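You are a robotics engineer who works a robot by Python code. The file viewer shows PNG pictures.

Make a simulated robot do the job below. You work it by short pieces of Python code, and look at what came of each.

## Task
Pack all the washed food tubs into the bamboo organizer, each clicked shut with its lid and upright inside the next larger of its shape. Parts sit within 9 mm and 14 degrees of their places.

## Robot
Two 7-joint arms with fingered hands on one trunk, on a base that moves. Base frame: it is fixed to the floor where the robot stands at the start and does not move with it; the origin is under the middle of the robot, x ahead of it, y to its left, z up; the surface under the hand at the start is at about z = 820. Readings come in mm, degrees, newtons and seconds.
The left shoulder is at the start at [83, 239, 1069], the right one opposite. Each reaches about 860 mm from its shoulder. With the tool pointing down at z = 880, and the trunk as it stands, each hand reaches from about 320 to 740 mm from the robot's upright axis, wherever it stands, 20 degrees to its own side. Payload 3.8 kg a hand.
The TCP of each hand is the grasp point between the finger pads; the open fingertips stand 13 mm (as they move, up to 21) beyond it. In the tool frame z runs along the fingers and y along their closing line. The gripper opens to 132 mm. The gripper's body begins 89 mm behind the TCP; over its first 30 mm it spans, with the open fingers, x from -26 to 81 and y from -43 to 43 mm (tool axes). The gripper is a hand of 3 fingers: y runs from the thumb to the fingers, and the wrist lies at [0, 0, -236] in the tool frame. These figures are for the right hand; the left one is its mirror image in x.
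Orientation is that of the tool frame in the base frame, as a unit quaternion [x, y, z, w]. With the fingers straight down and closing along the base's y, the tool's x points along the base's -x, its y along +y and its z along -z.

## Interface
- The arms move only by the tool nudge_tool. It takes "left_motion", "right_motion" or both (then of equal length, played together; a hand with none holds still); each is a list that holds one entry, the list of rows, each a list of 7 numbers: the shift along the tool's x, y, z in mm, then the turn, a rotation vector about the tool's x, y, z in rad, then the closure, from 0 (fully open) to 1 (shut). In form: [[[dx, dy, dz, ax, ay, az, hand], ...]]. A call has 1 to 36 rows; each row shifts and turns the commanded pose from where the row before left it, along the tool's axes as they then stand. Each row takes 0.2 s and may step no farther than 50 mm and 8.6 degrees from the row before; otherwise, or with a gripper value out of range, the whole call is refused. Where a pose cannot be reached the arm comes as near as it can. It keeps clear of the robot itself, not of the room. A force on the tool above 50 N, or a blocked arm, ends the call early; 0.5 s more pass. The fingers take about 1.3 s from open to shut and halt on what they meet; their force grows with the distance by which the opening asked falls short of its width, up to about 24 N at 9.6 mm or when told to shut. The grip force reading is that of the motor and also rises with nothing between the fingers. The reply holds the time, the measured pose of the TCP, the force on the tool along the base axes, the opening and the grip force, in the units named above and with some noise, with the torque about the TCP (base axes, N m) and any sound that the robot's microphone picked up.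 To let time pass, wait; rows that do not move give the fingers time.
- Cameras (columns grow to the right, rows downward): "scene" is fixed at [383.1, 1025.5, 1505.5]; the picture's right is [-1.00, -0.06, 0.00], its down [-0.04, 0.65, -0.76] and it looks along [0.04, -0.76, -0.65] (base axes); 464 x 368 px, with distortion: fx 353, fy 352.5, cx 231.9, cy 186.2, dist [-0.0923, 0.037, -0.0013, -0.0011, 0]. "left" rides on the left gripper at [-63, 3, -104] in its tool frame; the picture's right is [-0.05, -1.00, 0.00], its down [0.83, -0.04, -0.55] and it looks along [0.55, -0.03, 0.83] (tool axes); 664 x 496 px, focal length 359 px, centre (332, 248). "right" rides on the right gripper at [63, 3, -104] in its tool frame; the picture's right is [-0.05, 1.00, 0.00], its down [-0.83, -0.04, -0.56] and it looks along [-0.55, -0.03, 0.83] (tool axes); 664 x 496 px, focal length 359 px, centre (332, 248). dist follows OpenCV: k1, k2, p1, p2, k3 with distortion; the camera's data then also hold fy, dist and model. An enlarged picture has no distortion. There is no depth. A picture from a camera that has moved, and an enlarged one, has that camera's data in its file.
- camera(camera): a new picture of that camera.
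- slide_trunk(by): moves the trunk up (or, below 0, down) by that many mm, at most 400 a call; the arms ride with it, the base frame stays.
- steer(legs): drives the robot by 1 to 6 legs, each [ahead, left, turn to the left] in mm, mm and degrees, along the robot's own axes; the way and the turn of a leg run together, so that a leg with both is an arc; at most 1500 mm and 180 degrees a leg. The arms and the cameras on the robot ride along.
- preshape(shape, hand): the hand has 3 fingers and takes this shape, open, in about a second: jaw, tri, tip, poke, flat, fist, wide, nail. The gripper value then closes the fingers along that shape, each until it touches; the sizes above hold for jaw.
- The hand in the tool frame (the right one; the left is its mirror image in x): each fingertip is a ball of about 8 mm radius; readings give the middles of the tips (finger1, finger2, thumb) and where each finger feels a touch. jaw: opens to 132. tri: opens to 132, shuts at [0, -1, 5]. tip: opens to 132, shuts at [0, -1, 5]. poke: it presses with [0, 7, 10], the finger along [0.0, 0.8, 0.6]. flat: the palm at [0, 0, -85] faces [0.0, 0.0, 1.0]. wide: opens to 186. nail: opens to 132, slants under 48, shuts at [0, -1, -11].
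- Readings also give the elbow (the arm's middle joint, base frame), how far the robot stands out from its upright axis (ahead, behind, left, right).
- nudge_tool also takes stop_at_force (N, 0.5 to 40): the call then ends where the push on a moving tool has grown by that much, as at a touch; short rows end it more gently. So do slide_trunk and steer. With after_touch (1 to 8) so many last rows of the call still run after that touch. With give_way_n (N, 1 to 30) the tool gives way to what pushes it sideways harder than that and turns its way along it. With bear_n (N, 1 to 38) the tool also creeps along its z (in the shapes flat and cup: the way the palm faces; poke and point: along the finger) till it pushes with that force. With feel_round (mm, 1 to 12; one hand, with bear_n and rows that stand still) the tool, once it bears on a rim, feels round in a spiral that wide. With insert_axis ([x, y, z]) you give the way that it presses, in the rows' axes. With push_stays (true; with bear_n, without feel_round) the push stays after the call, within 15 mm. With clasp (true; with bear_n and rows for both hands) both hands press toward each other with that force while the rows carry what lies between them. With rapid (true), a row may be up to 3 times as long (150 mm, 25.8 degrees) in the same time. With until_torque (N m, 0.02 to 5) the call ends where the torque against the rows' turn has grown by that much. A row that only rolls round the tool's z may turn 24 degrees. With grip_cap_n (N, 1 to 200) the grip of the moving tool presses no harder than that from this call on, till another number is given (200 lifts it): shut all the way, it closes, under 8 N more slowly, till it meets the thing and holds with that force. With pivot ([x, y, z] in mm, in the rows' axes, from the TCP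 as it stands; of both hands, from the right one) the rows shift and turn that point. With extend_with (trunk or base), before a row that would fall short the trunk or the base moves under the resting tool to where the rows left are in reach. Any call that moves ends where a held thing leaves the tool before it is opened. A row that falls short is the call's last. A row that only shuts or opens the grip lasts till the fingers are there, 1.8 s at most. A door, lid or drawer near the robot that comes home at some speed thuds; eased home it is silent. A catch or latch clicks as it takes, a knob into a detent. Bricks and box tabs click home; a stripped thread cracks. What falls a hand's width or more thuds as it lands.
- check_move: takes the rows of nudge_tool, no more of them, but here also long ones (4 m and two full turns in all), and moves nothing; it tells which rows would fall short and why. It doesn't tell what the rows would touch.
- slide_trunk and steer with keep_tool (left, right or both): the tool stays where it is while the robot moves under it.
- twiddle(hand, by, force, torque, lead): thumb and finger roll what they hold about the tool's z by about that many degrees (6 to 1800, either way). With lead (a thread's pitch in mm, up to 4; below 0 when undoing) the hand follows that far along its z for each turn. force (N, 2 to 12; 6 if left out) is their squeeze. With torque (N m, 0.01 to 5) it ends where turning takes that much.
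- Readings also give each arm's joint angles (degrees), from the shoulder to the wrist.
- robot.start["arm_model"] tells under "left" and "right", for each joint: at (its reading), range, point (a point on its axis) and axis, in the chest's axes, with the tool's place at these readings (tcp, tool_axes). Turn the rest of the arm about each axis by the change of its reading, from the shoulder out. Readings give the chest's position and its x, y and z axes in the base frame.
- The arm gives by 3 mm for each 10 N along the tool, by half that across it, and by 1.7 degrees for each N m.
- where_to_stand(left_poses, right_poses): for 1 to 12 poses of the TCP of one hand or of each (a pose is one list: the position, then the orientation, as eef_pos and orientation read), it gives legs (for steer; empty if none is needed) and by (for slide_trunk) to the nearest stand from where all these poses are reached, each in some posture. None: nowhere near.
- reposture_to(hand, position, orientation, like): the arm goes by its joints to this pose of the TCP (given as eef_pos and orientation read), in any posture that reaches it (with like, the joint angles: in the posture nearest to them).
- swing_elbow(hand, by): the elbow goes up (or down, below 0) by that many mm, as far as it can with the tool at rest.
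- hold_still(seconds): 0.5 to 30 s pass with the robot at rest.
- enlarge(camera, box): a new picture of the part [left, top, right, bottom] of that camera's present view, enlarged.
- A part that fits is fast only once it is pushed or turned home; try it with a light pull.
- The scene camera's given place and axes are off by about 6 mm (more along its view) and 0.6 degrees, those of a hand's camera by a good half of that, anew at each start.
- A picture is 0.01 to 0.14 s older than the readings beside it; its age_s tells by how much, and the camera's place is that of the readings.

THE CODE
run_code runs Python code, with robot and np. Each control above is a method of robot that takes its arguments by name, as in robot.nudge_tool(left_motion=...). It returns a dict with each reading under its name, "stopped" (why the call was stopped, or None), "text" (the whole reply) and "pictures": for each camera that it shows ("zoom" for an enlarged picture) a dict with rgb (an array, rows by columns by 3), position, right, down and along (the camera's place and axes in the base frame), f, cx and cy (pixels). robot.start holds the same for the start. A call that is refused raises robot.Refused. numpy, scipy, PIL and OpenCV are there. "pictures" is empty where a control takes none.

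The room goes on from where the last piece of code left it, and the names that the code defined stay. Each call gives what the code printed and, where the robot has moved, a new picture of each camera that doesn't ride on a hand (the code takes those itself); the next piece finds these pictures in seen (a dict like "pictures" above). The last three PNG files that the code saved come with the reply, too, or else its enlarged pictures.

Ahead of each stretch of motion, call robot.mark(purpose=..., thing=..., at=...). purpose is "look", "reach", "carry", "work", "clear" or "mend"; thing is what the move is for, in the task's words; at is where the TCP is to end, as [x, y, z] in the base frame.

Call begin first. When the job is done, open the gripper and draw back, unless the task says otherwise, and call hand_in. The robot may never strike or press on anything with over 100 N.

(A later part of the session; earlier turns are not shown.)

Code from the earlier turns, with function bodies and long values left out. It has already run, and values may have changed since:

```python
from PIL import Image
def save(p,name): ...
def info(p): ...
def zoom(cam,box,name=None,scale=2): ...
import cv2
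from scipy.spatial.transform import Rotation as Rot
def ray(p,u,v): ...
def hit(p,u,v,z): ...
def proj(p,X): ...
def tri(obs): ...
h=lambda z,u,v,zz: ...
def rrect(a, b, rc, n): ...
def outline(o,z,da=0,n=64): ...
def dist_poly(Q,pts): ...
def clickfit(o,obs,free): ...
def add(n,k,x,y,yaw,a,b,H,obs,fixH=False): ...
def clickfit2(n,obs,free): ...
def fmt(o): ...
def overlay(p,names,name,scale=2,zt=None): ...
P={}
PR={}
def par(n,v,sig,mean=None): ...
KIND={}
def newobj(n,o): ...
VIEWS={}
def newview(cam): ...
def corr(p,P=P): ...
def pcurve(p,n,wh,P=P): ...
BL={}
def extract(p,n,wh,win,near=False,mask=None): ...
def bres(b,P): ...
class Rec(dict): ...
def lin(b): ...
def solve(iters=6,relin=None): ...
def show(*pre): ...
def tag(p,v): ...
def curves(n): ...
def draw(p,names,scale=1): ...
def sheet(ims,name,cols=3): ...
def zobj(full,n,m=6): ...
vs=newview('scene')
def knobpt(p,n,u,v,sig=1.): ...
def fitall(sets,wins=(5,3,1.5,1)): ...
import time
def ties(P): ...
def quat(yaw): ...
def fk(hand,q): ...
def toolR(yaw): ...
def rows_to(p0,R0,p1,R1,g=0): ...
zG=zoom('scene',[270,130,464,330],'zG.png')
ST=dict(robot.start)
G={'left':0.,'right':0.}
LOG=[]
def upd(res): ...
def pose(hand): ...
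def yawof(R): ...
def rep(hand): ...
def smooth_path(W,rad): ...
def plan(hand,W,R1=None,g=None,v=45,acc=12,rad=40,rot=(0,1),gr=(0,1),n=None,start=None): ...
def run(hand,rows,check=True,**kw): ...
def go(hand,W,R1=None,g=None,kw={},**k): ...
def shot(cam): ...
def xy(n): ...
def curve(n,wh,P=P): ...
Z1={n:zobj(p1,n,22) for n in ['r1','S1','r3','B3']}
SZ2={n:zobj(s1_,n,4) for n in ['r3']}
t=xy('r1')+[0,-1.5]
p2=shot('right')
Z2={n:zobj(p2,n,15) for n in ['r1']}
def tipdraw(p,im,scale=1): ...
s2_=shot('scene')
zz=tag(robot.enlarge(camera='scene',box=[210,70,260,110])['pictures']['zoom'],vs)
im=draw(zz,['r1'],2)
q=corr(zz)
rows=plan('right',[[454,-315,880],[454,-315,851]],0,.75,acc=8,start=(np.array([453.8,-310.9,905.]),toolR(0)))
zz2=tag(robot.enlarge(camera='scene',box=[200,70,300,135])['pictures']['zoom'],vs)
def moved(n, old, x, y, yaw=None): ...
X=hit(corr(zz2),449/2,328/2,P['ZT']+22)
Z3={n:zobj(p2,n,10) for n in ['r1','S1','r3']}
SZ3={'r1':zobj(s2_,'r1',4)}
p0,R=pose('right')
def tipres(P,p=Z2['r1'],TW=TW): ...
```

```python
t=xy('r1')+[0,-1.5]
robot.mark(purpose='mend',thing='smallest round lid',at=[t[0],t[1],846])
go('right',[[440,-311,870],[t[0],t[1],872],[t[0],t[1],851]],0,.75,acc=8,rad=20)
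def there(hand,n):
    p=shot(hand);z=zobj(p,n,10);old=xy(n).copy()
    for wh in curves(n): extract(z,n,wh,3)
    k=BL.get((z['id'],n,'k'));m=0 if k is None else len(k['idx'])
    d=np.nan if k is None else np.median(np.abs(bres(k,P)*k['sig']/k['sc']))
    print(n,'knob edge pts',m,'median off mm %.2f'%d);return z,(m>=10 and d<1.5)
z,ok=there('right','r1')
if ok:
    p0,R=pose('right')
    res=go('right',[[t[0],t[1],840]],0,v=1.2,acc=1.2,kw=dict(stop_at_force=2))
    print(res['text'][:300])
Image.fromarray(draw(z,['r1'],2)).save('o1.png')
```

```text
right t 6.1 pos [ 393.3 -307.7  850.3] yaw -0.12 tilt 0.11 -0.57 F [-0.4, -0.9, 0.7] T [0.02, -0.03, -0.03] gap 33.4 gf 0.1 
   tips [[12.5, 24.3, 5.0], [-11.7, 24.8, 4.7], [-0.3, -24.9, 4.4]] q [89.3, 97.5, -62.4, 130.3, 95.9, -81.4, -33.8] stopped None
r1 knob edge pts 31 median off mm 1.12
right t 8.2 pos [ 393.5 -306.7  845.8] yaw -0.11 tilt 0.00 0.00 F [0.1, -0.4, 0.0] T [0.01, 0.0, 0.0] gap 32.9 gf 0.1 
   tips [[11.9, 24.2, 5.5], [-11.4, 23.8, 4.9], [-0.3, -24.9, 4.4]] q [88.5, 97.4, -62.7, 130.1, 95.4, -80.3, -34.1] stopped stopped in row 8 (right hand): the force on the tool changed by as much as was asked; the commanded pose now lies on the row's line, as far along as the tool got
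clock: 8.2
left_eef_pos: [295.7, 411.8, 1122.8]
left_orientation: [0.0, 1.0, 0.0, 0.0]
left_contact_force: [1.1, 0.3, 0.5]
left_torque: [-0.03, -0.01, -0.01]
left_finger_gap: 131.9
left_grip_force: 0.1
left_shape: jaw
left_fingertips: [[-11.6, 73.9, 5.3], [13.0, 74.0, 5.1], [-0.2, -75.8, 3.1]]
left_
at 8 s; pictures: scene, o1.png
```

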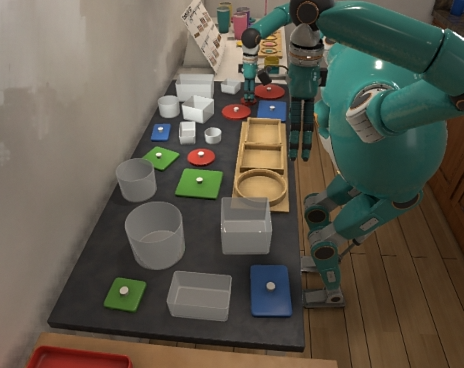

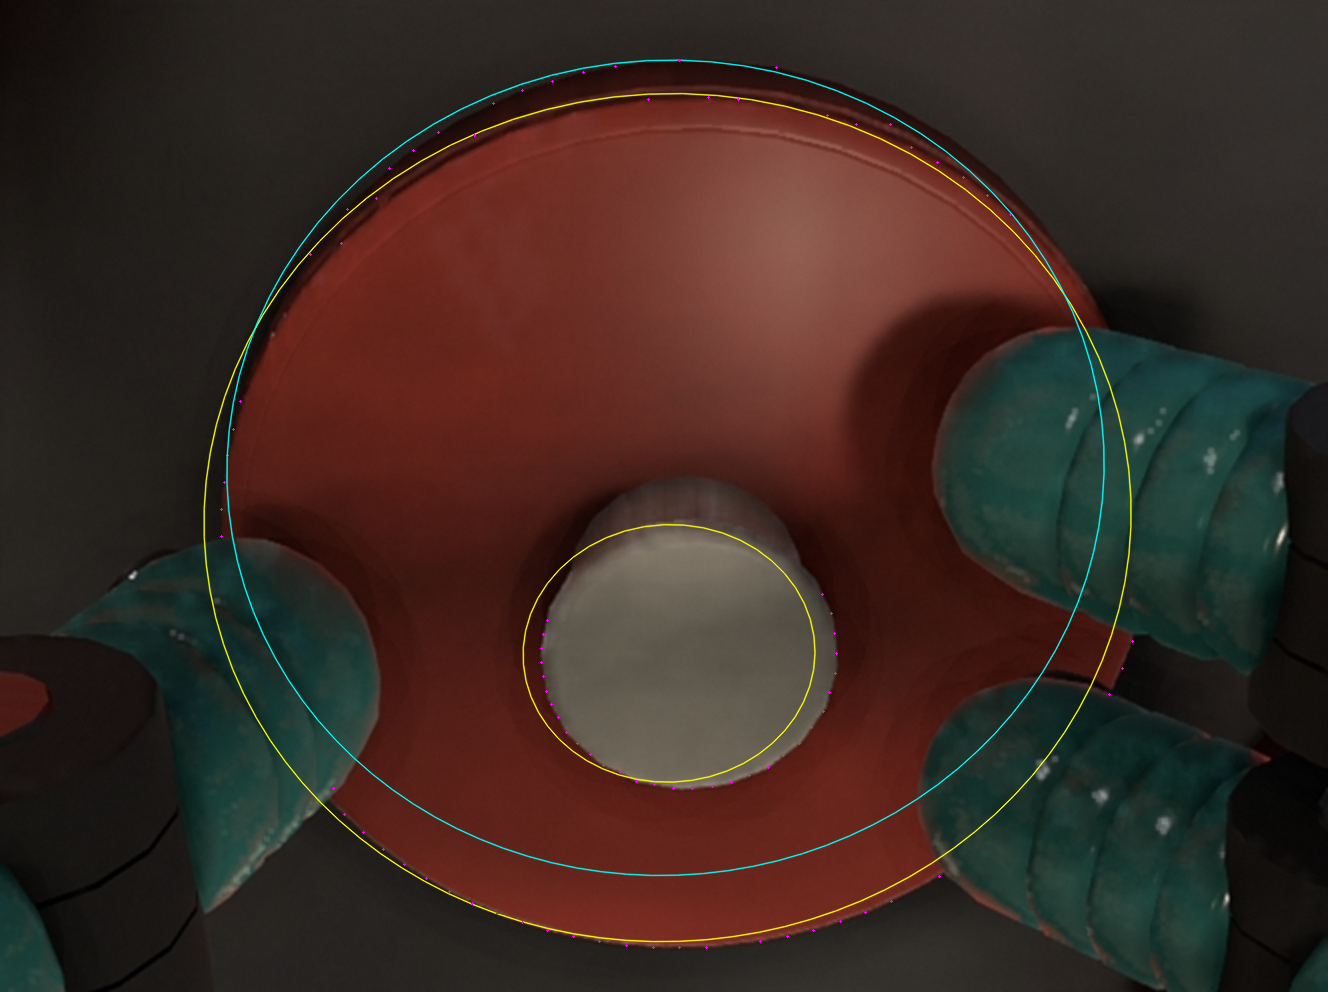

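```python
for key in list(BL):
    if key[0]==z['id']:BL.pop(key)
PR['ZT']=(823,.4)
_shot=shot
def shot(cam):
    time.sleep(.5);return _shot(cam)
robot.mark(purpose='reach',thing='smallest round lid',at=[t[0],t[1],846])
res=run('right',[[0,0,0,0,0,0,1.]])
print([x for x in res['text'].split('\n') if 'touch' in x or 'feel' in x])
robot.mark(purpose='carry',thing='smallest round lid',at=[P['R1.x'],P['R1.y'],874])
p0,R=pose('right')
go('right',[[p0[0],p0[1],905],[455,-90,915]],0,acc=10,v=40,rad=45)
p3=shot('right');Image.fromarray(draw(p3,['R1','B1'],2)).save('o1.png')
```

```text
right t 9.5 pos [ 393.6 -306.5  846.2] yaw -0.00 tilt 0.00 0.00 F [0.5, 0.4, -0.3] T [-0.02, 0.03, -0.04] gap 9.3 gf 11.5 
   tips [[12.5, 8.0, 5.7], [-12.0, 13.9, 4.3], [-0.3, -17.0, 5.4]] q [88.5, 97.5, -62.7, 130.1, 95.5, -80.3, -34.1] stopped None
['right_touch: [[7.0, 4.9, 7.0], -, [-1.0, -9.5, 4.9]]']
right t 12.1 pos [455.9 -91.1 912.7] yaw -0.11 tilt -0.00 -0.11 F [1.0, 0.0, -0.6] T [-0.01, 0.01, 0.02] gap 7.7 gf 24.2 
   tips [[11.5, -0.9, 1.5], [-12.2, 13.5, 5.8], [-0.3, -12.6, 2.9]] q [110.3, 55.8, -63.8, 111.0, 97.0, -97.6, -9.4] stopped None
at 12 s; pictures: scene, o1.png
```

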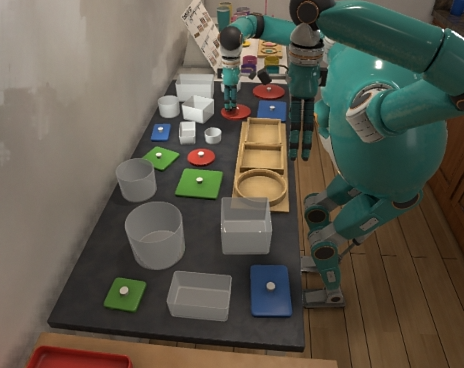

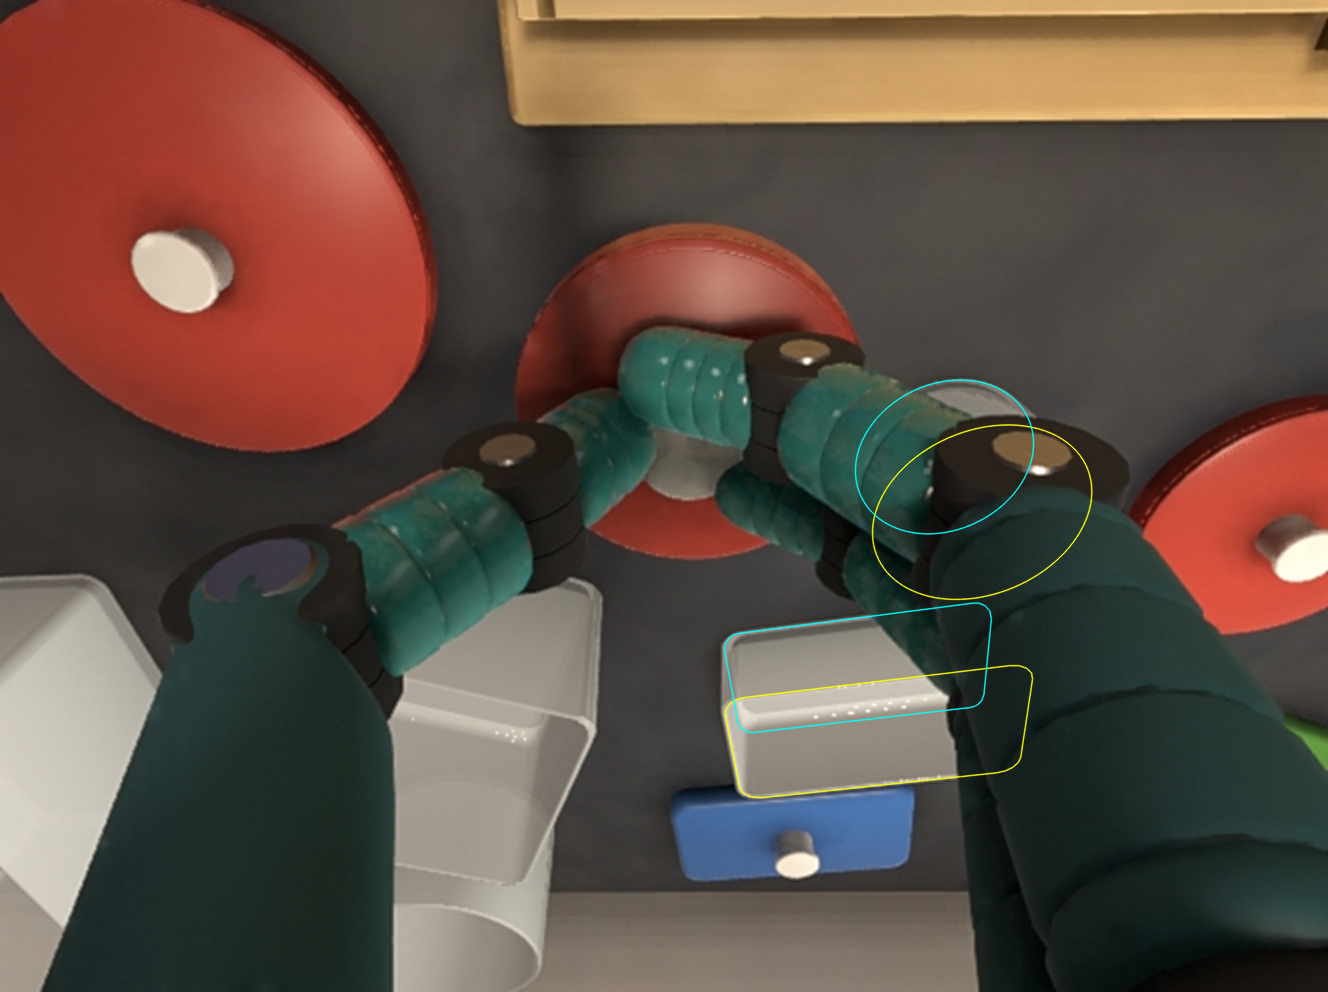

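```python
NI=[0]
def inst(n,x,y,z,yaw=None,tilt=6,tx=0,ty=0):
    NI[0]+=1;m=f'{n}@{NI[0]}';KIND[m]=KIND[n]
    par(m+'.x',x,20);par(m+'.y',y,20);par(m+'.z',z,10)
    if KIND[n]!='c':par(m+'.yaw',yaw,15)
    if tilt:par(m+'.tx',tx,tilt);par(m+'.ty',ty,tilt)
    return m
def drop(m):
    for key in list(BL):
        if key[1]==m:BL.pop(key)
    for k in list(P):
        if k.startswith(m+'.'):P.pop(k);PR.pop(k)
p0,R=pose('right')
m=inst('r1',p0[0]+2,p0[1]+2,p0[2]-13-9.8,tilt=10)
zh=zobj(p3,m,15);s3_=shot('scene');zs=zobj(s3_,m,8)
fitall([{m:zh}],(5,3,1.5,1));show(m);print(p0)
sheet([draw(zh,[m],2)],'o1.png');sheet([draw(zs,[m],2)],'o2.png')
print([x for x in ST['text'].split('\n') if 'touch' in x or 'right_fingertips' in x])
```

```text
r1@1 x=455.93±0.8 y=-90.34±0.5 z=891.22±0.6 tx=2.89±0.7 ty=-0.98±0.4
[455.9 -91.1 912.7]
[]
at 12 s; pictures: o1.png, o2.png
```

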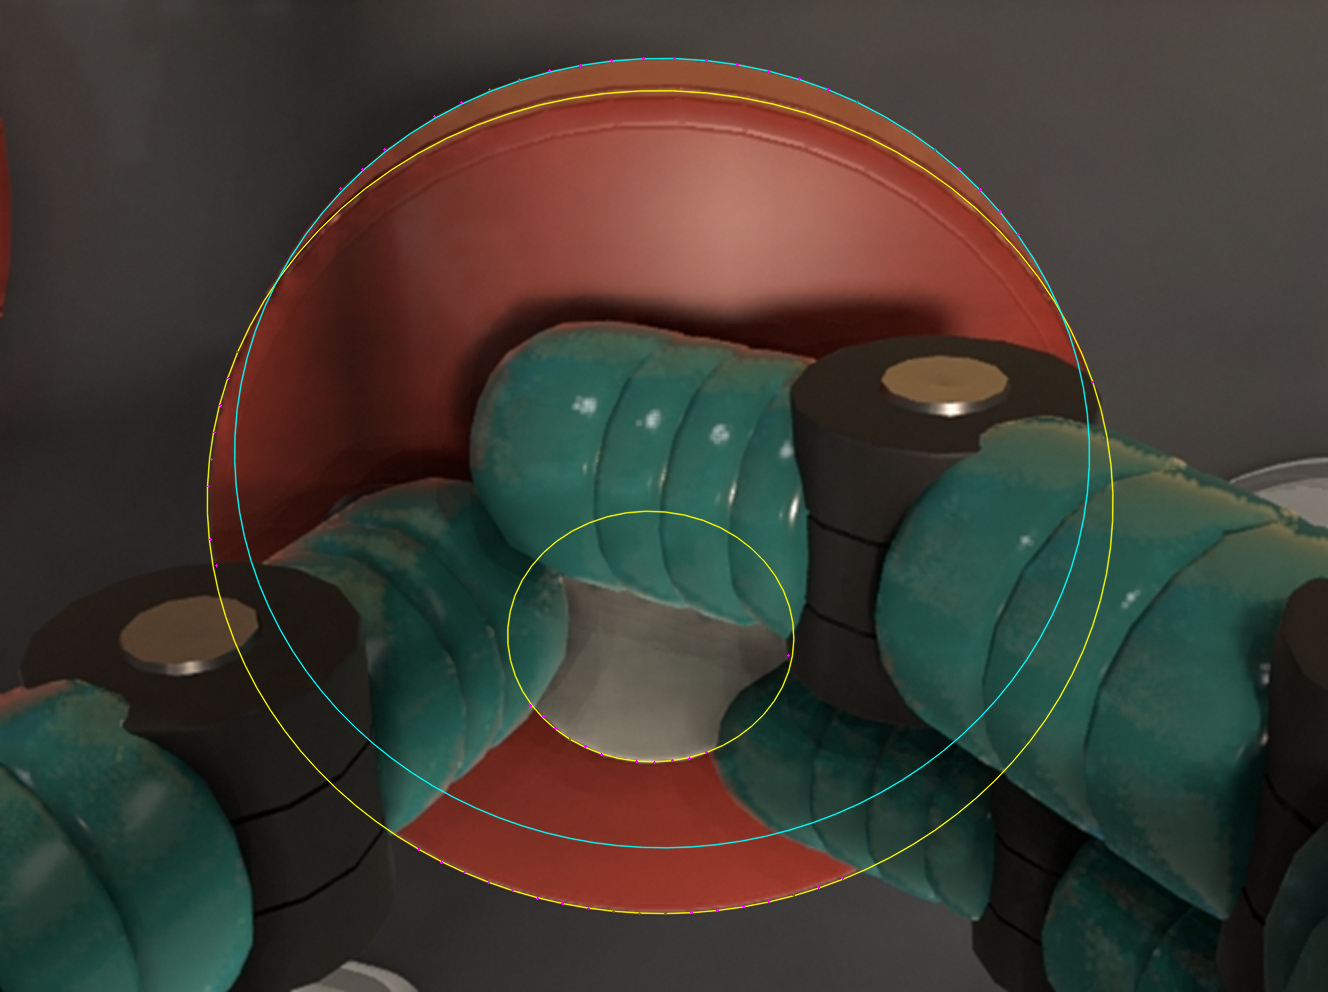

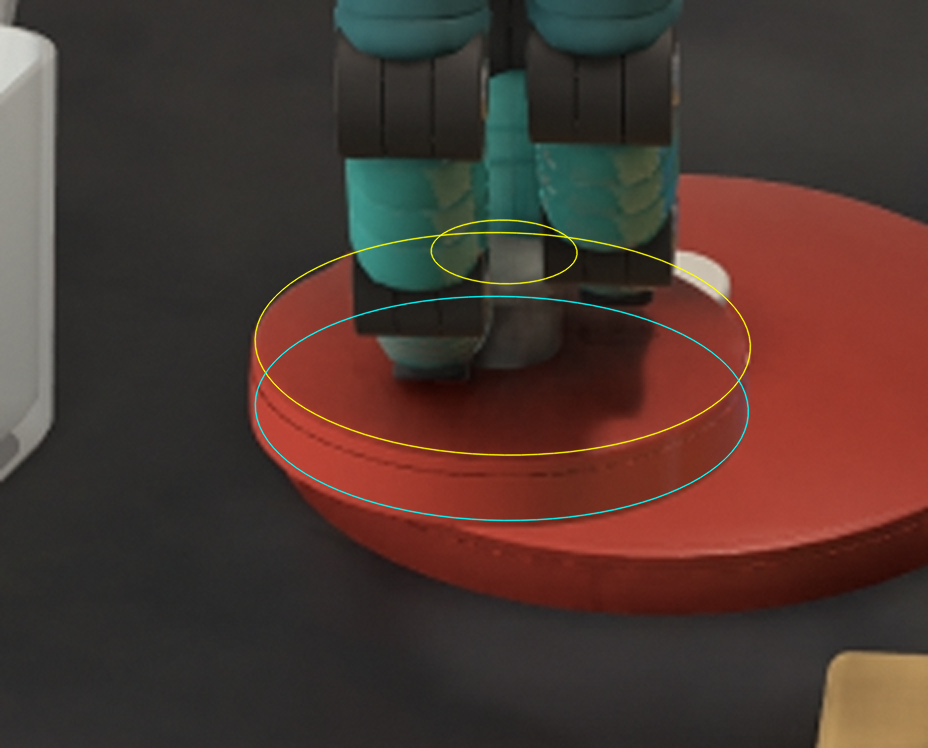

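```python
def intool(m,tool):
    p0,R=tool;c=np.array([P[m+'.x'],P[m+'.y'],P[m+'.z']+18])
    Rl=Rot.from_rotvec(np.radians([P.get(m+'.tx',0),P.get(m+'.ty',0),0])).as_matrix()@Rot.from_euler('z',P.get(m+'.yaw',0),degrees=True).as_matrix()
    return R.T@(c-p0),R.T@Rl     # point 18 mm above the lid's lower edge, and lid axes, in the tool frame
def heldinst(hand,n,H,tilt=3):
    p0,R=pose(hand);c=p0+R@H[0];Rl=R@H[1];nz=Rl[:,2]
    return inst(n,c[0],c[1],c[2]-18,np.degrees(np.arctan2(Rl[1,0],Rl[0,0])),tilt,-np.degrees(nz[1]),np.degrees(nz[0]))
H=intool(m,p3['tool']);drop(m)
t=xy('R1')
go('right',[[t[0],t[1],905],[t[0],t[1],890]],0,acc=10,v=35,rad=40,kw=dict(grip_cap_n=14))
p4=shot('right');s4=shot('scene')
m=heldinst('right','r1',H)
zh=zobj(p4,m,25);zs=zobj(s4,m,10)
fitall([{m:zh},{m:zs}],(3,1.5,1));show(m,'R1');print(pose('right')[0])
sheet([draw(zh,[m,'R1'],2)],'o1.png');sheet([draw(zs,[m,'R1'],2)],'o2.png')
```

```text
right t 13.8 pos [511.7 -10.2 890.1] yaw -0.11 tilt -0.11 -0.11 F [0.1, -0.9, 0.0] T [0.02, 0.0, 0.0] gap 7.3 gf 13.2 
   tips [[11.6, 1.4, 2.7], [-12.2, 13.5, 5.8], [-0.3, -12.6, 2.9]] q [112.9, 39.2, -67.4, 89.3, 91.3, -96.7, -15.1] stopped None
r1@2 x=514.67±0.8 y=-7.81±0.5 z=867.58±0.5 tx=1.53±0.4 ty=-2.77±0.3
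R1 x=513.09±0.8 y=-11.31±0.5 a=29.01±0.1 H=34.57±0.2
[511.7 -10.2 890.1]
at 14 s; pictures: scene, o1.png, o2.png
```

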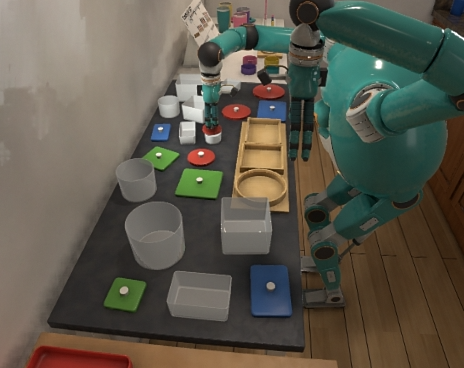

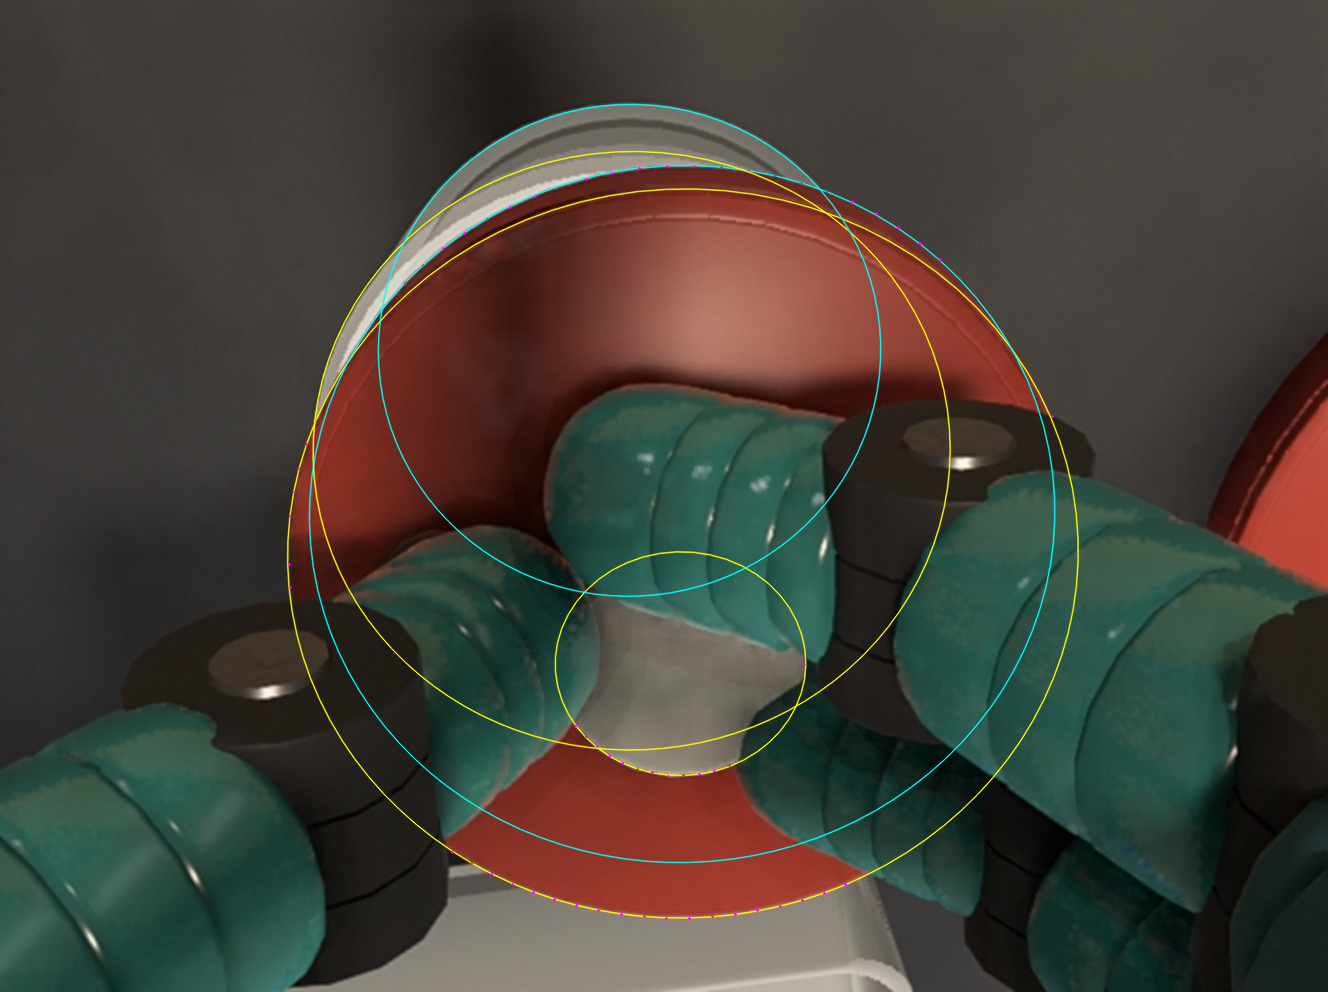

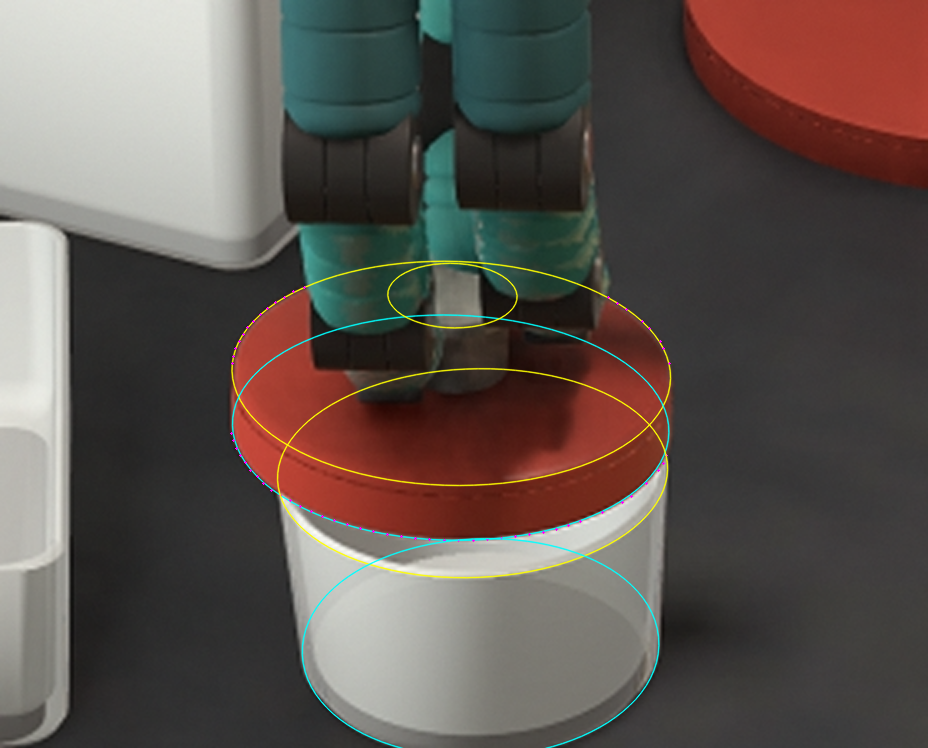

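```python
def toolfor(H,x,y,zb,yaw,level=True):
    # tool pose that puts the held lid level at x,y with its lower edge at zb and the given lid yaw
    Rl=Rot.from_euler('z',yaw,degrees=True).as_matrix();R=Rl@H[1].T
    return np.array([x,y,zb+18])-R@H[0],R
def lidnow(hand,H):
    p0,R=pose(hand);Rl=R@H[1];c=p0+R@H[0]-18*Rl[:,2]
    return c,np.degrees(np.arctan2(Rl[1,0],Rl[0,0])),np.degrees(Rl[:2,2])
H=intool(m,p4['tool'])
for k in list(BL):
    if k[1]==m: BL.pop(k)
zr=P['ZT']+P['R1.H'];t=xy('R1')
pt,Rt=toolfor(H,t[0],t[1],zr+3,0)
rows=plan('right',[pt],Rt,acc=3);rows.append([0]*6+[1.]);run('right',rows)
print(lidnow('right',H),t,zr)
pt,Rt=toolfor(H,t[0],t[1],zr-11,0)
c,_,_=lidnow('right',H)
if np.linalg.norm(c[:2]-t)<1.5:
    pm,_=toolfor(H,t[0],t[1],zr+1,0)
    res=go('right',[pm,pt],Rt,v=1.5,acc=1.5,rad=0.1,rot=(0,.2),kw=dict(stop_at_force=3))
    print(lidnow('right',H))
s5=shot('scene');m2=heldinst('right','r1',H);zs=zobj(s5,'R1',12);sheet([draw(zs,[m2,'R1'],2)],'o2.png')
```

```text
right t 14.8 pos [509.3 -13.6 883.6] yaw 0.38 tilt -2.63 -1.38 F [-0.2, 0.1, -0.8] T [0.0, 0.02, 0.02] gap 7.3 gf 14.0 
   tips [[11.6, 1.4, 2.7], [-12.2, 13.5, 5.8], [-0.3, -12.6, 2.9]] q [112.6, 38.3, -67.9, 87.0, 92.7, -98.2, -16.7] stopped None
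(array([512.1, -11.2, 860.9]), np.float64(0.45275180275197524), array([-0.2, -0.3])) [513.1 -11.3] 857.5981649305911
right t 17.3 pos [512.5 -14.1 874. ] yaw -0.07 tilt -3.21 -1.49 F [-0.8, 0.2, 1.8] T [-0.01, 0.02, -0.02] gap 7.8 gf 14.0 
   tips [[11.6, 1.4, 2.7], [-12.2, 13.5, 5.8], [-0.3, -12.6, 2.9]] q [111.7, 37.8, -68.2, 86.1, 92.1, -97.7, -16.9] stopped stopped in row 10 (right hand): the force on the tool changed by as much as was asked; the commanded pose now lies on the row's line, as far along as the tool got
(array([515.1, -11.8, 851.3]), np.float64(-0.009581115980279383), array([ 0.3, -0.2]))
at 17 s; pictures: scene, o2.png
```

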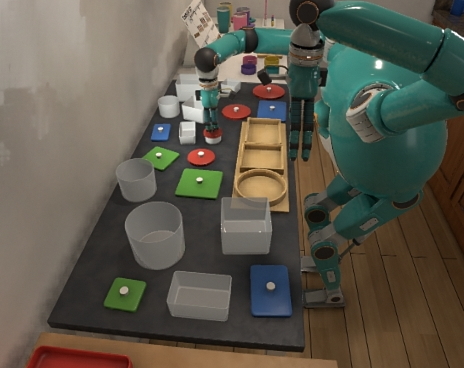

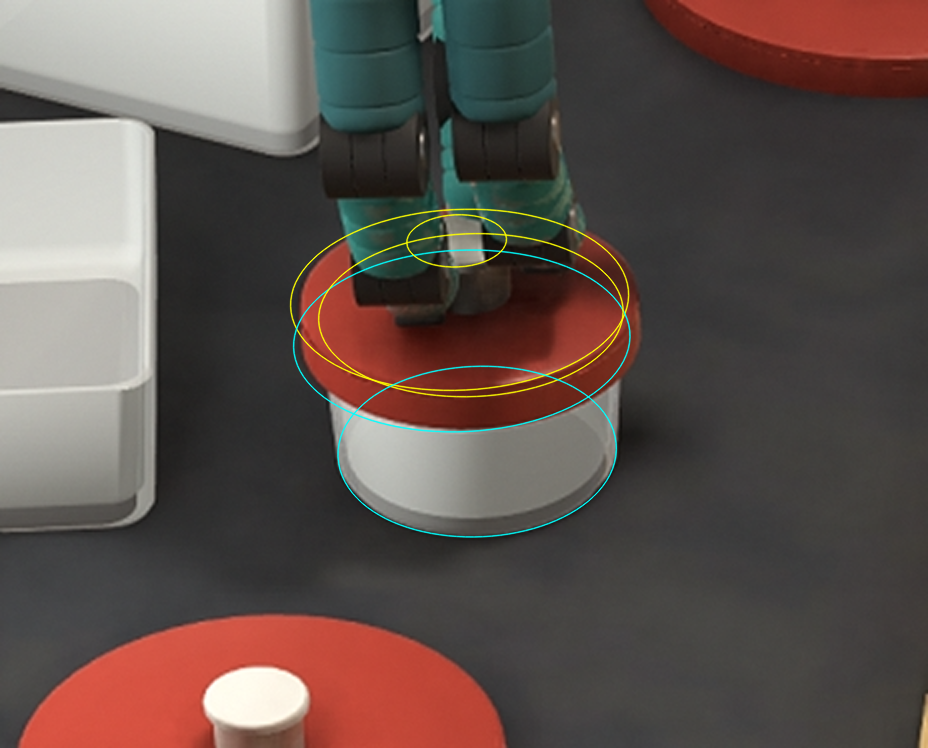

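```python
robot.mark(purpose='work',thing='smallest round lid',at=[511,-14,871])
p0,R=pose('right')
res=go('right',[p0+[-1.2,0.3,-9]],None,v=1.5,acc=1.5,kw=dict(stop_at_force=18))
print(lidnow('right',H));print(res['text'][:200]);print([k for k in res if k not in robot.start]);print(res['text'].split('\n')[-6:])
s5=shot('scene');m2=heldinst('right','r1',H);zs=zobj(s5,'R1',12);sheet([draw(zs,[m2,'R1'],2)],'o2.png')
```

```text
right t 19.2 pos [511.7 -11.6 871.1] yaw -0.32 tilt -2.52 -1.25 F [1.5, -1.7, 16.5] T [0.05, -0.16, 0.0] gap 9.2 gf 13.6 
   tips [[11.5, 0.8, 2.3], [-11.8, 14.0, 5.1], [-0.3, -14.2, 3.2]] q [111.4, 37.7, -68.2, 86.7, 91.3, -97.2, -16.3] stopped None
(array([514.6,  -9.2, 848.4]), np.float64(-0.23613412290619576), array([-0.4, -0.4]))
clock: 19.2
left_eef_pos: [293.8, 412.5, 1124.7]
left_orientation: [0.0, 1.0, 0.0, 0.001]
left_contact_force: [0.0, 0.6, -0.2]
left_torque: [0.01, 0.0, -0.02]
left_finger_gap: 131.9
left_grip_force: 0
['right_touch', "right joints allow a turn about the tool's z of", 'heard']
['trunk travel left (down, up): [-375.0, 106.0]', 'robot x, y, heading: [1.1, -0.9, 0.2]', 'stands out: [569.0, 280.0, 558.0, 345.0]', 'chest position: [40.6, 0.1, 1074.7]', 'chest axes: [[0.8934, 0.0, -0.4493], [0.0, 1.0, 0.0001], [0.4493, -0.0001, 0.8934]]', 'heard: snap']
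at 19 s; pictures: scene, o2.png
```

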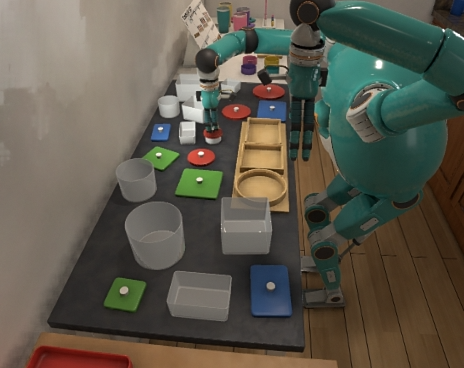

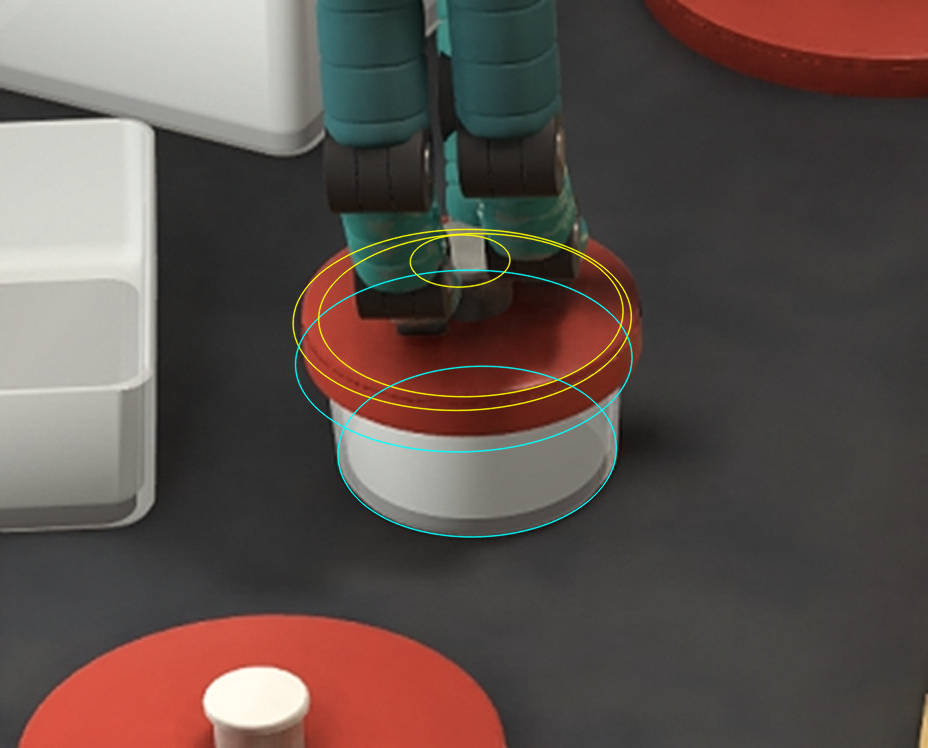

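```python
CMD={'left':(np.array([295.8,411.8,1122.8]),toolR(0))}
p0,R=pose('right');CMD['right']=(np.array([511.3,-13.8,865.]),Rt)
def integ(c,rows):
    p,R=c
    for r_ in rows: p=p+R@np.array(r_[:3]);R=R@Rot.from_rotvec(r_[3:6]).as_matrix()
    return p,R
def blend(hand,k):
    p,R=CMD[hand];pm,Rm=pose(hand);w=Rot.from_matrix(Rm@R.T).as_rotvec()
    CMD[hand]=(p+k*(pm-p),Rot.from_rotvec(w*k).as_matrix()@R)
def run(hand,rows,check=True,bl=0,**kw):
    if check:
        c=robot.check_move(**{hand+'_motion':[rows]})
        if 'every row is in reach' not in c['text']: print('NOT RUN',c['text'][:600]);raise RuntimeError('reach')
    ST.pop(hand+'_touch',None)
    res=upd(robot.nudge_tool(**{hand+'_motion':[rows]},**kw));G[hand]=rows[-1][6];LOG.append(res['text'])
    if res['stopped']:
        pm,_=pose(hand);best=None
        for i in range(len(rows)):
            for f in np.linspace(0,1,11):
                c=integ(CMD[hand],rows[:i]+[[x*f for x in rows[i][:6]]]);d=np.linalg.norm(c[0]-pm)
                if best is None or d<best[0]:best=(d,c)
        CMD[hand]=best[1]
    else: CMD[hand]=integ(CMD[hand],rows)
    rep(hand);pm,Rm=pose(hand)
    print('   err',pm-CMD[hand][0],np.round(np.degrees(Rot.from_matrix(Rm@CMD[hand][1].T).as_rotvec()),2).tolist(),'touch',res.get(hand+'_touch'),'HEARD',res.get('heard'))
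    if bl: blend(hand,bl)
    return res
def go(hand,W,R1=None,g=None,kw={},still=0,**k):
    rows=plan(hand,W,R1,g,start=CMD[hand],**k);rows+=[[0]*6+[rows[-1][6]]]*still
    return run(hand,rows,**kw)
t=xy('R2')
robot.mark(purpose='carry',thing='smallest round tub',at=[t[0],t[1],878])
go('right',[[511.3,-13.8,945]],None,acc=6,v=25,kw=dict(bl=.5))
p5=shot('right');s5=shot('scene');m=heldinst('right','r1',H)
zh=zobj(p5,m,25);zs=zobj(s5,m,14)
fitall([{m:zh},{m:zs}],(3,1.5,1));show(m);print(pose('right')[0])
sheet([draw(zh,[m],1),draw(zs,[m],1)],'o1.png')
```

```text
right t 21.0 pos [510.3 -12.7 944.8] yaw -0.30 tilt -3.10 -1.71 F [0.4, -0.3, -0.7] T [0.01, -0.04, -0.02] gap 8.6 gf 13.6 
   tips [[11.9, 1.8, 2.7], [-12.2, 13.8, 4.9], [0.0, -12.4, 2.7]] q [120.6, 39.4, -69.0, 83.9, 99.9, -101.1, -17.3] stopped None
   err [-1.   1.1 -0.2] [-0.07, 0.21, -0.23] touch [[6.1, 1.6, 5.5], [-9.7, 9.8, 5.2], [-2.7, -7.2, 5.4]] HEARD None
r1@5 x=512.21±0.8 y=-12.55±0.5 z=921.78±0.5 tx=-0.75±0.4 ty=-1.05±0.3
[510.3 -12.7 944.8]
at 21 s; pictures: scene, o1.png
```

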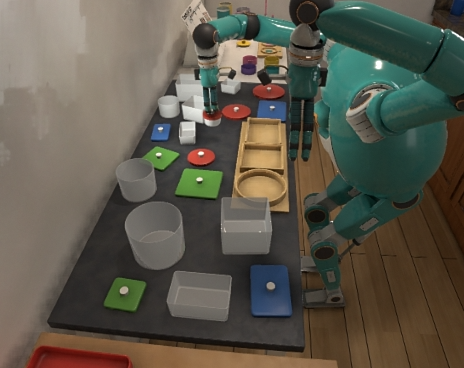

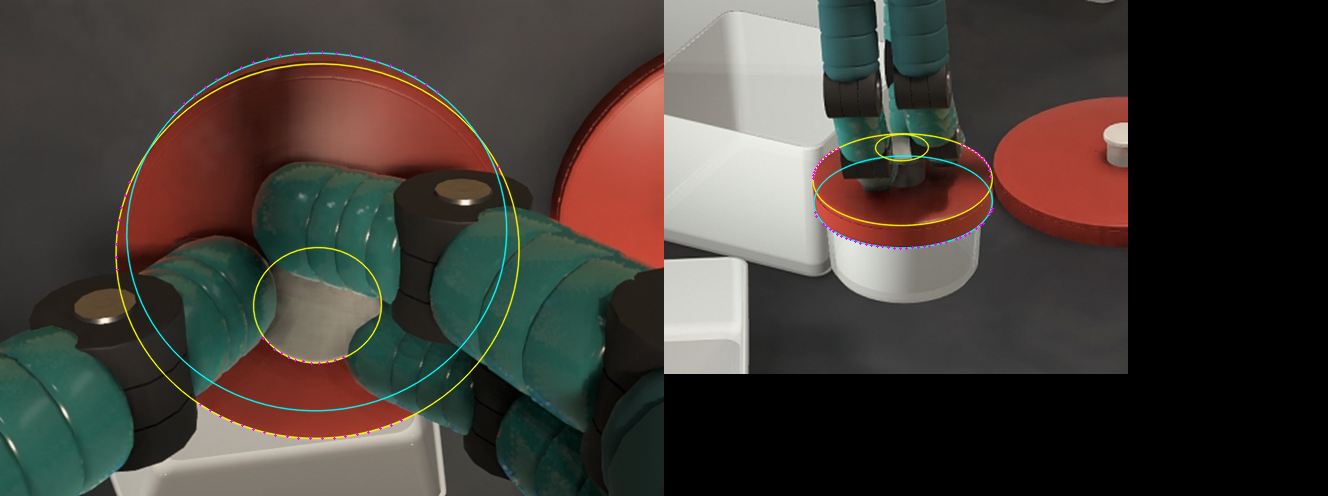

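```python
H=intool(m,p5['tool']);drop(m)
def toolpt(p,u,v,xt):
    q=corr(p);p0,R=p['tool'];o=R.T@(q['position']-p0);d=R.T@ray(q,u,v);return o+d*(xt-o[0])/d[0]
print('thumb joints',toolpt(p2,437/2,453/2,10),toolpt(p2,185/2,588/2,11),'finger',toolpt(p2,980/2,345/2,22),toolpt(p2,1208/2,465/2,23))
print('closed thumb',toolpt(p3,507/2,450/2,10),toolpt(p3,258/2,568/2,11))
t=xy('R2');pt,Rt=toolfor(H,t[0],t[1],P['ZT']+P['R2.H']+27+15,0);print(pt)
go('right',[[600,-98,955],pt],Rt,acc=8,v=35,rad=100)
p6=shot('right');s6=shot('scene');m=heldinst('right','r1',H)
zh=zobj(p6,m,25);zs=zobj(s6,m,14);zt=zobj(p6,'R2',15);zts=zobj(s6,'R2',6)
fitall([{m:zh},{m:zs}],(3,1.5,1));show(m,'R2');print(pose('right')[0])
sheet([draw(zh,[m],1),draw(zs,[m],1),draw(zt,['R2']),draw(zts,['R2'])],'o1.png',2)
```

```text
thumb joints [ 10.  -34.6 -16.4] [ 11.  -54.  -45.6] finger [ 22.   39.6 -14.9] [ 23.   48.2 -47.8]
closed thumb [ 10.  -25.6 -15. ] [ 11.  -49.  -41.5]
[ 700.1 -195.9  945.8]
NOT RUN right hand would fall short: row 10, 11 (row 10: the arm is stretched; short by 16.0 mm and 0.0 degrees; no clear posture reaches the last pose from here; it does with the base 100.0 mm ahead and 0.0 to the left; it does with the tool turned by [0.0, -15.0, 0.0] degrees about the base axes; with extend_with the robot looks for a place from which the rows are in reach)
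right fingertips at the last pose, as now bent (base frame): [[688.0, -194.0, 943.0], [712.0, -182.0, 939.0], [700.0, -208.0, 942.0]]
Traceback (most recent call last):
  File "code23", line 8, in <module>
    go('right',[[600,-98,955],pt],Rt,acc=8,v=35,rad=100)
    ~~^^^^^^^^^^^^^^^^^^^^^^^^^^^^^^^^^^^^^^^^^^^^^^^^^^
  File "code22", line 31, in go
    return run(hand,rows,**kw)
  File "code22", line 14, in run
    if 'every row is in reach' not in c['text']: print('NOT RUN',c['text'][:600]);raise RuntimeError('reach')
                                                                                  ^^^^^^^^^^^^^^^^^^^^^^^^^^^
RuntimeError: reach
at 21 s; pictures: scene
```

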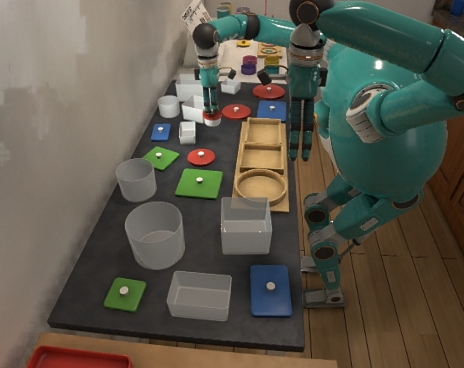

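```python
q=corr(dict(zG,v=vs))
def hity(p,u,v,y):
    d=ray(p,u,v);o=np.array(p['position']);return o+d*(y-o[1])/d[1]
for u,v,y in[(360,10,0),(375,55,0),(410,110,0),(440,165,0),(322,385,100),(308,265,-100),(305,600,100)]:print((u,v),hity(q,u/2,v/2,y))
print(robot.where_to_stand(right_poses=[[700,-196,946]+Rot.from_matrix(Rt).as_quat().tolist(),[700,-196,878]+Rot.from_matrix(Rt).as_quat().tolist()])['text'])
```

```text
(360, 10) [154.2   0.  879.7]
(375, 55) [132.2   0.  830.1]
(410, 110) [ 87.3   0.  766.3]
(440, 165) [ 44.4   0.  697.9]
(322, 385) [143.9 100.  466.8]
(308, 265) [ 137.7 -100.   458.2]
(305, 600) [108.5 100.   46.8]
legs: [[75.0, 0.0, 0.0], [0.0, 0.0, 15.0]]
by: 0.0
at 21 s; pictures: scene
```

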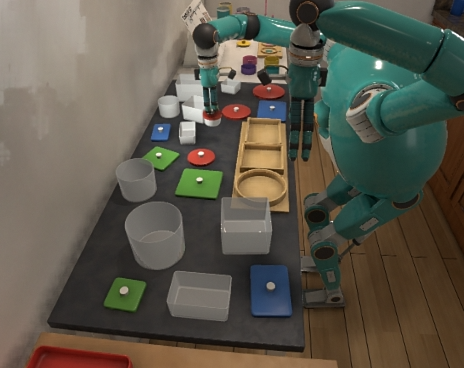

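```python
def base(): return np.array(ST['robot x, y, heading'],float)
def drive(x,y,hd=0.,**kw):
    b=base();c,s_=np.cos(np.radians(b[2])),np.sin(np.radians(b[2]));d=np.array([x,y])-b[:2]
    old={h_:pose(h_) for h_ in CMD}
    res=upd(robot.steer(legs=[[float(c*d[0]+s_*d[1]),float(-s_*d[0]+c*d[1]),float(hd-b[2]) if abs(hd-b[2])>.7 else 0.]],**kw));LOG.append(res['text'])
    time.sleep(.6);upd(robot.camera(camera='scene'))
    for h_ in CMD:
        p1,R1=pose(h_);p0,R0=old[h_];dR=R1@R0.T;CMD[h_]=(p1+dR@(CMD[h_][0]-p0),dR@CMD[h_][1])
    print('base',base(),'stopped',res['stopped'],'heard',res.get('heard'),'L',pose('left')[0],'R',pose('right')[0],'chest',ST['chest position']);return res
robot.mark(purpose='carry',thing='smallest round tub',at=[700,-196,878])
drive(56,-1)
p0,_=pose('right')
go('right',[(p0+pt)/2+[0,0,8],pt],Rt,acc=8,v=35,rad=100)
p6=shot('right');s6=shot('scene');m=heldinst('right','r1',H)
zh=zobj(p6,m,25);zs=zobj(s6,m,14);zt=zobj(p6,'R2',15);zts=zobj(s6,'R2',6)
fitall([{m:zh},{m:zs}],(3,1.5,1));show(m,'R2');print(pose('right')[0])
sheet([draw(zh,[m],1),draw(zs,[m],1),draw(zt,['R2']),draw(zts,['R2'])],'o1.png',2)
```

```text
base [55.4  0.1 -0.1] stopped None heard None L [ 349.3  412.5 1122.9] R [564.6 -14.5 944.8] chest [94.2, 0.1, 1074.2]
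right t 24.9 pos [ 699.5 -194.8  945.4] yaw -0.30 tilt -4.13 -1.13 F [0.0, 0.4, -0.5] T [0.01, 0.06, -0.01] gap 8.5 gf 14.7 
   tips [[11.9, 1.8, 2.7], [-12.2, 13.8, 4.9], [0.0, -12.4, 2.7]] q [118.7, 46.5, -70.6, 50.9, 93.5, -104.1, -58.2] stopped None
   err [-0.6  1.1 -0.4] [-0.18, -0.01, -0.03] touch [[6.7, 2.1, 5.4], [-9.0, 9.9, 5.0], [-2.0, -6.0, 4.8]] HEARD None
r1@6 x=701.25±0.8 y=-192.74±0.5 z=923.39±0.5 tx=-0.36±0.3 ty=-0.76±0.3
R2 x=702.07±0.8 y=-195.84±0.7 a=41.02±0.2 H=57.69±0.2
[ 699.5 -194.8  945.4]
at 25 s; pictures: scene, o1.png
```

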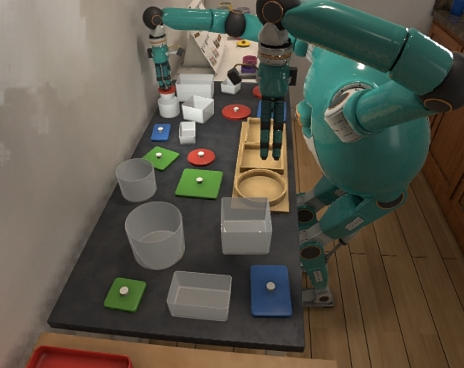

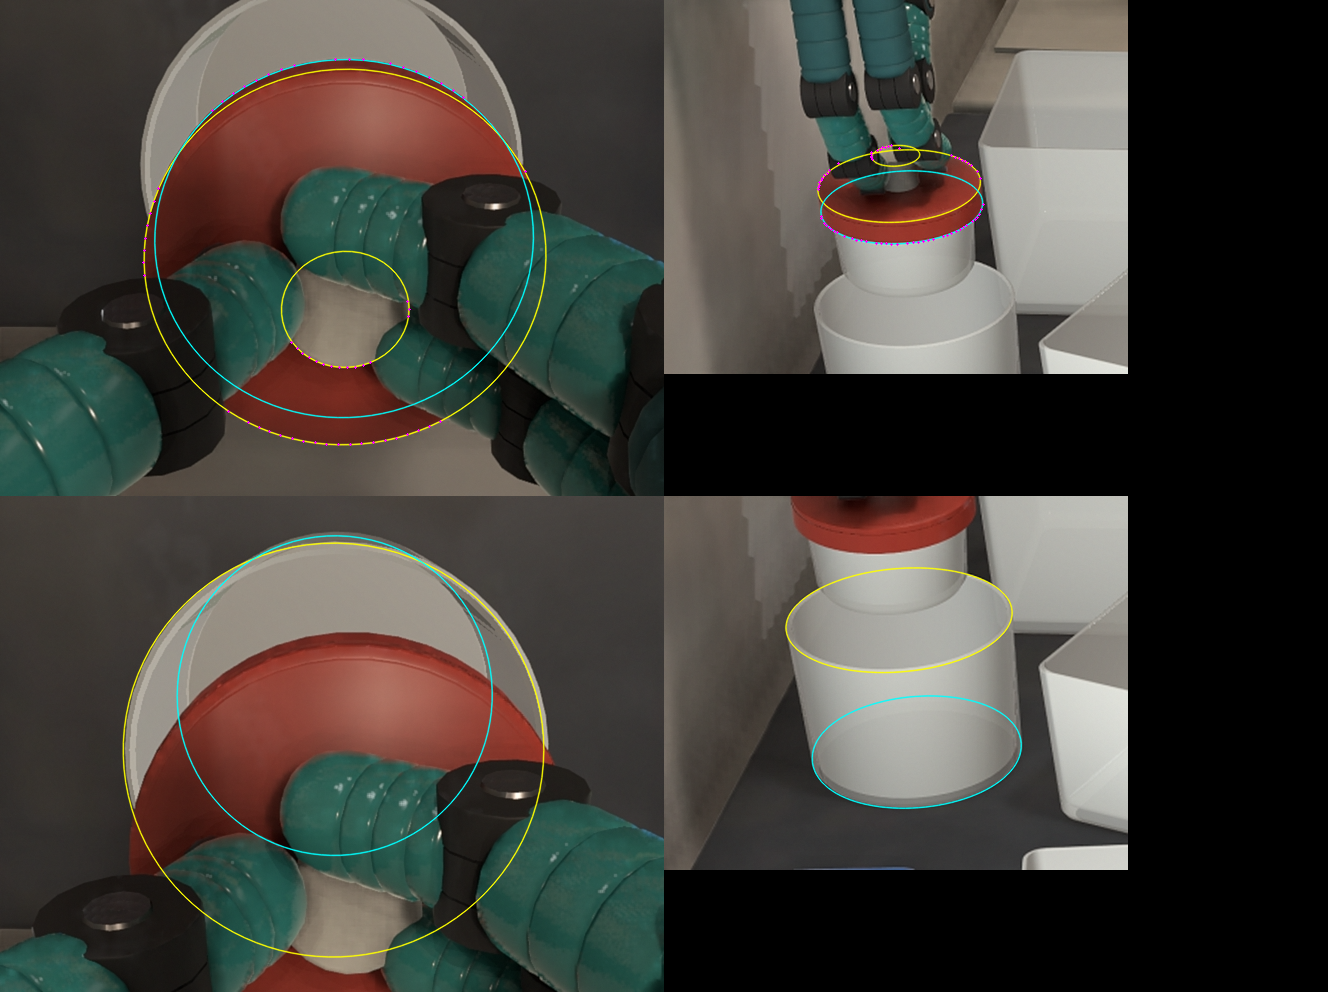

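```python
H=intool(m,p6['tool']);drop(m)
t=xy('R2')+[-.3,.5];zb=P['ZT']+2+P['R1.H']-7.5
pa,Rt=toolfor(H,t[0],t[1],zb+58,0);pb,_=toolfor(H,t[0],t[1],zb+6,0);pc,_=toolfor(H,t[0],t[1],zb-6,0)
e=pose('right')[0]-CMD['right'][0];e[2]=0;e*=.5
go('right',[pa-e,pb-e],Rt,acc=6,v=20,rad=5,rot=(0,.3));print(lidnow('right',H),t,zb)
go('right',[pc-e],Rt,v=2,acc=2,kw=dict(stop_at_force=2));print(lidnow('right',H))
p7=shot('right');s7=shot('scene');m=heldinst('right','r1',H);zt=zobj(p7,'R2',15);zts=zobj(s7,'R2',8)
sheet([draw(zt,['R2',m]),draw(zts,['R2',m])],'o1.png',2);drop(m)
```

```text
right t 26.4 pos [ 699.3 -196.6  880.2] yaw -0.31 tilt -4.81 -0.79 F [0.8, -0.8, -0.5] T [0.02, 0.03, 0.04] gap 6.9 gf 13.7 
   tips [[11.6, 2.2, 3.4], [-12.2, 13.8, 4.9], [-0.3, -13.5, 3.3]] q [112.0, 46.2, -70.2, 53.4, 91.7, -98.9, -57.6] stopped None
   err [-1.1  1.4  0.1] [-0.01, -0.07, -0.02] touch [[6.2, 2.2, 5.3], [-9.4, 10.3, 5.4], [-2.1, -6.5, 5.1]] HEARD None
(array([ 701. , -194.5,  858.2]), np.float64(-0.01939750033397526), array([-0.1,  0. ])) [ 701.8 -195.3] 852.0827550774037
right t 27.5 pos [ 699.5 -197.   877.7] yaw -0.31 tilt -4.81 -0.79 F [0.7, 0.9, 0.7] T [0.01, 0.02, 0.03] gap 6.5 gf 13.6 
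   tips [[11.6, 2.2, 3.4], [-12.2, 13.8, 4.9], [0.3, -12.3, 3.0]] q [112.3, 46.3, -72.0, 53.3, 93.0, -97.8, -57.8] stopped stopped in row 3 (right hand): the force on the tool changed by as much as was asked; the commanded pose now lies on the row's line, as far along as the tool got
   err [-0.9  1.  -0. ] [-0.01, -0.07, -0.02] touch [[6.2, 2.2, 4.8], [-9.3, 9.4, 5.6], [-1.4, -6.6, 4.9]] HEARD None
(array([ 701.2, -194.9,  855.7]), np.float64(-0.01939750033397526), array([-0.1,  0. ]))
at 28 s; pictures: scene, o1.png
```

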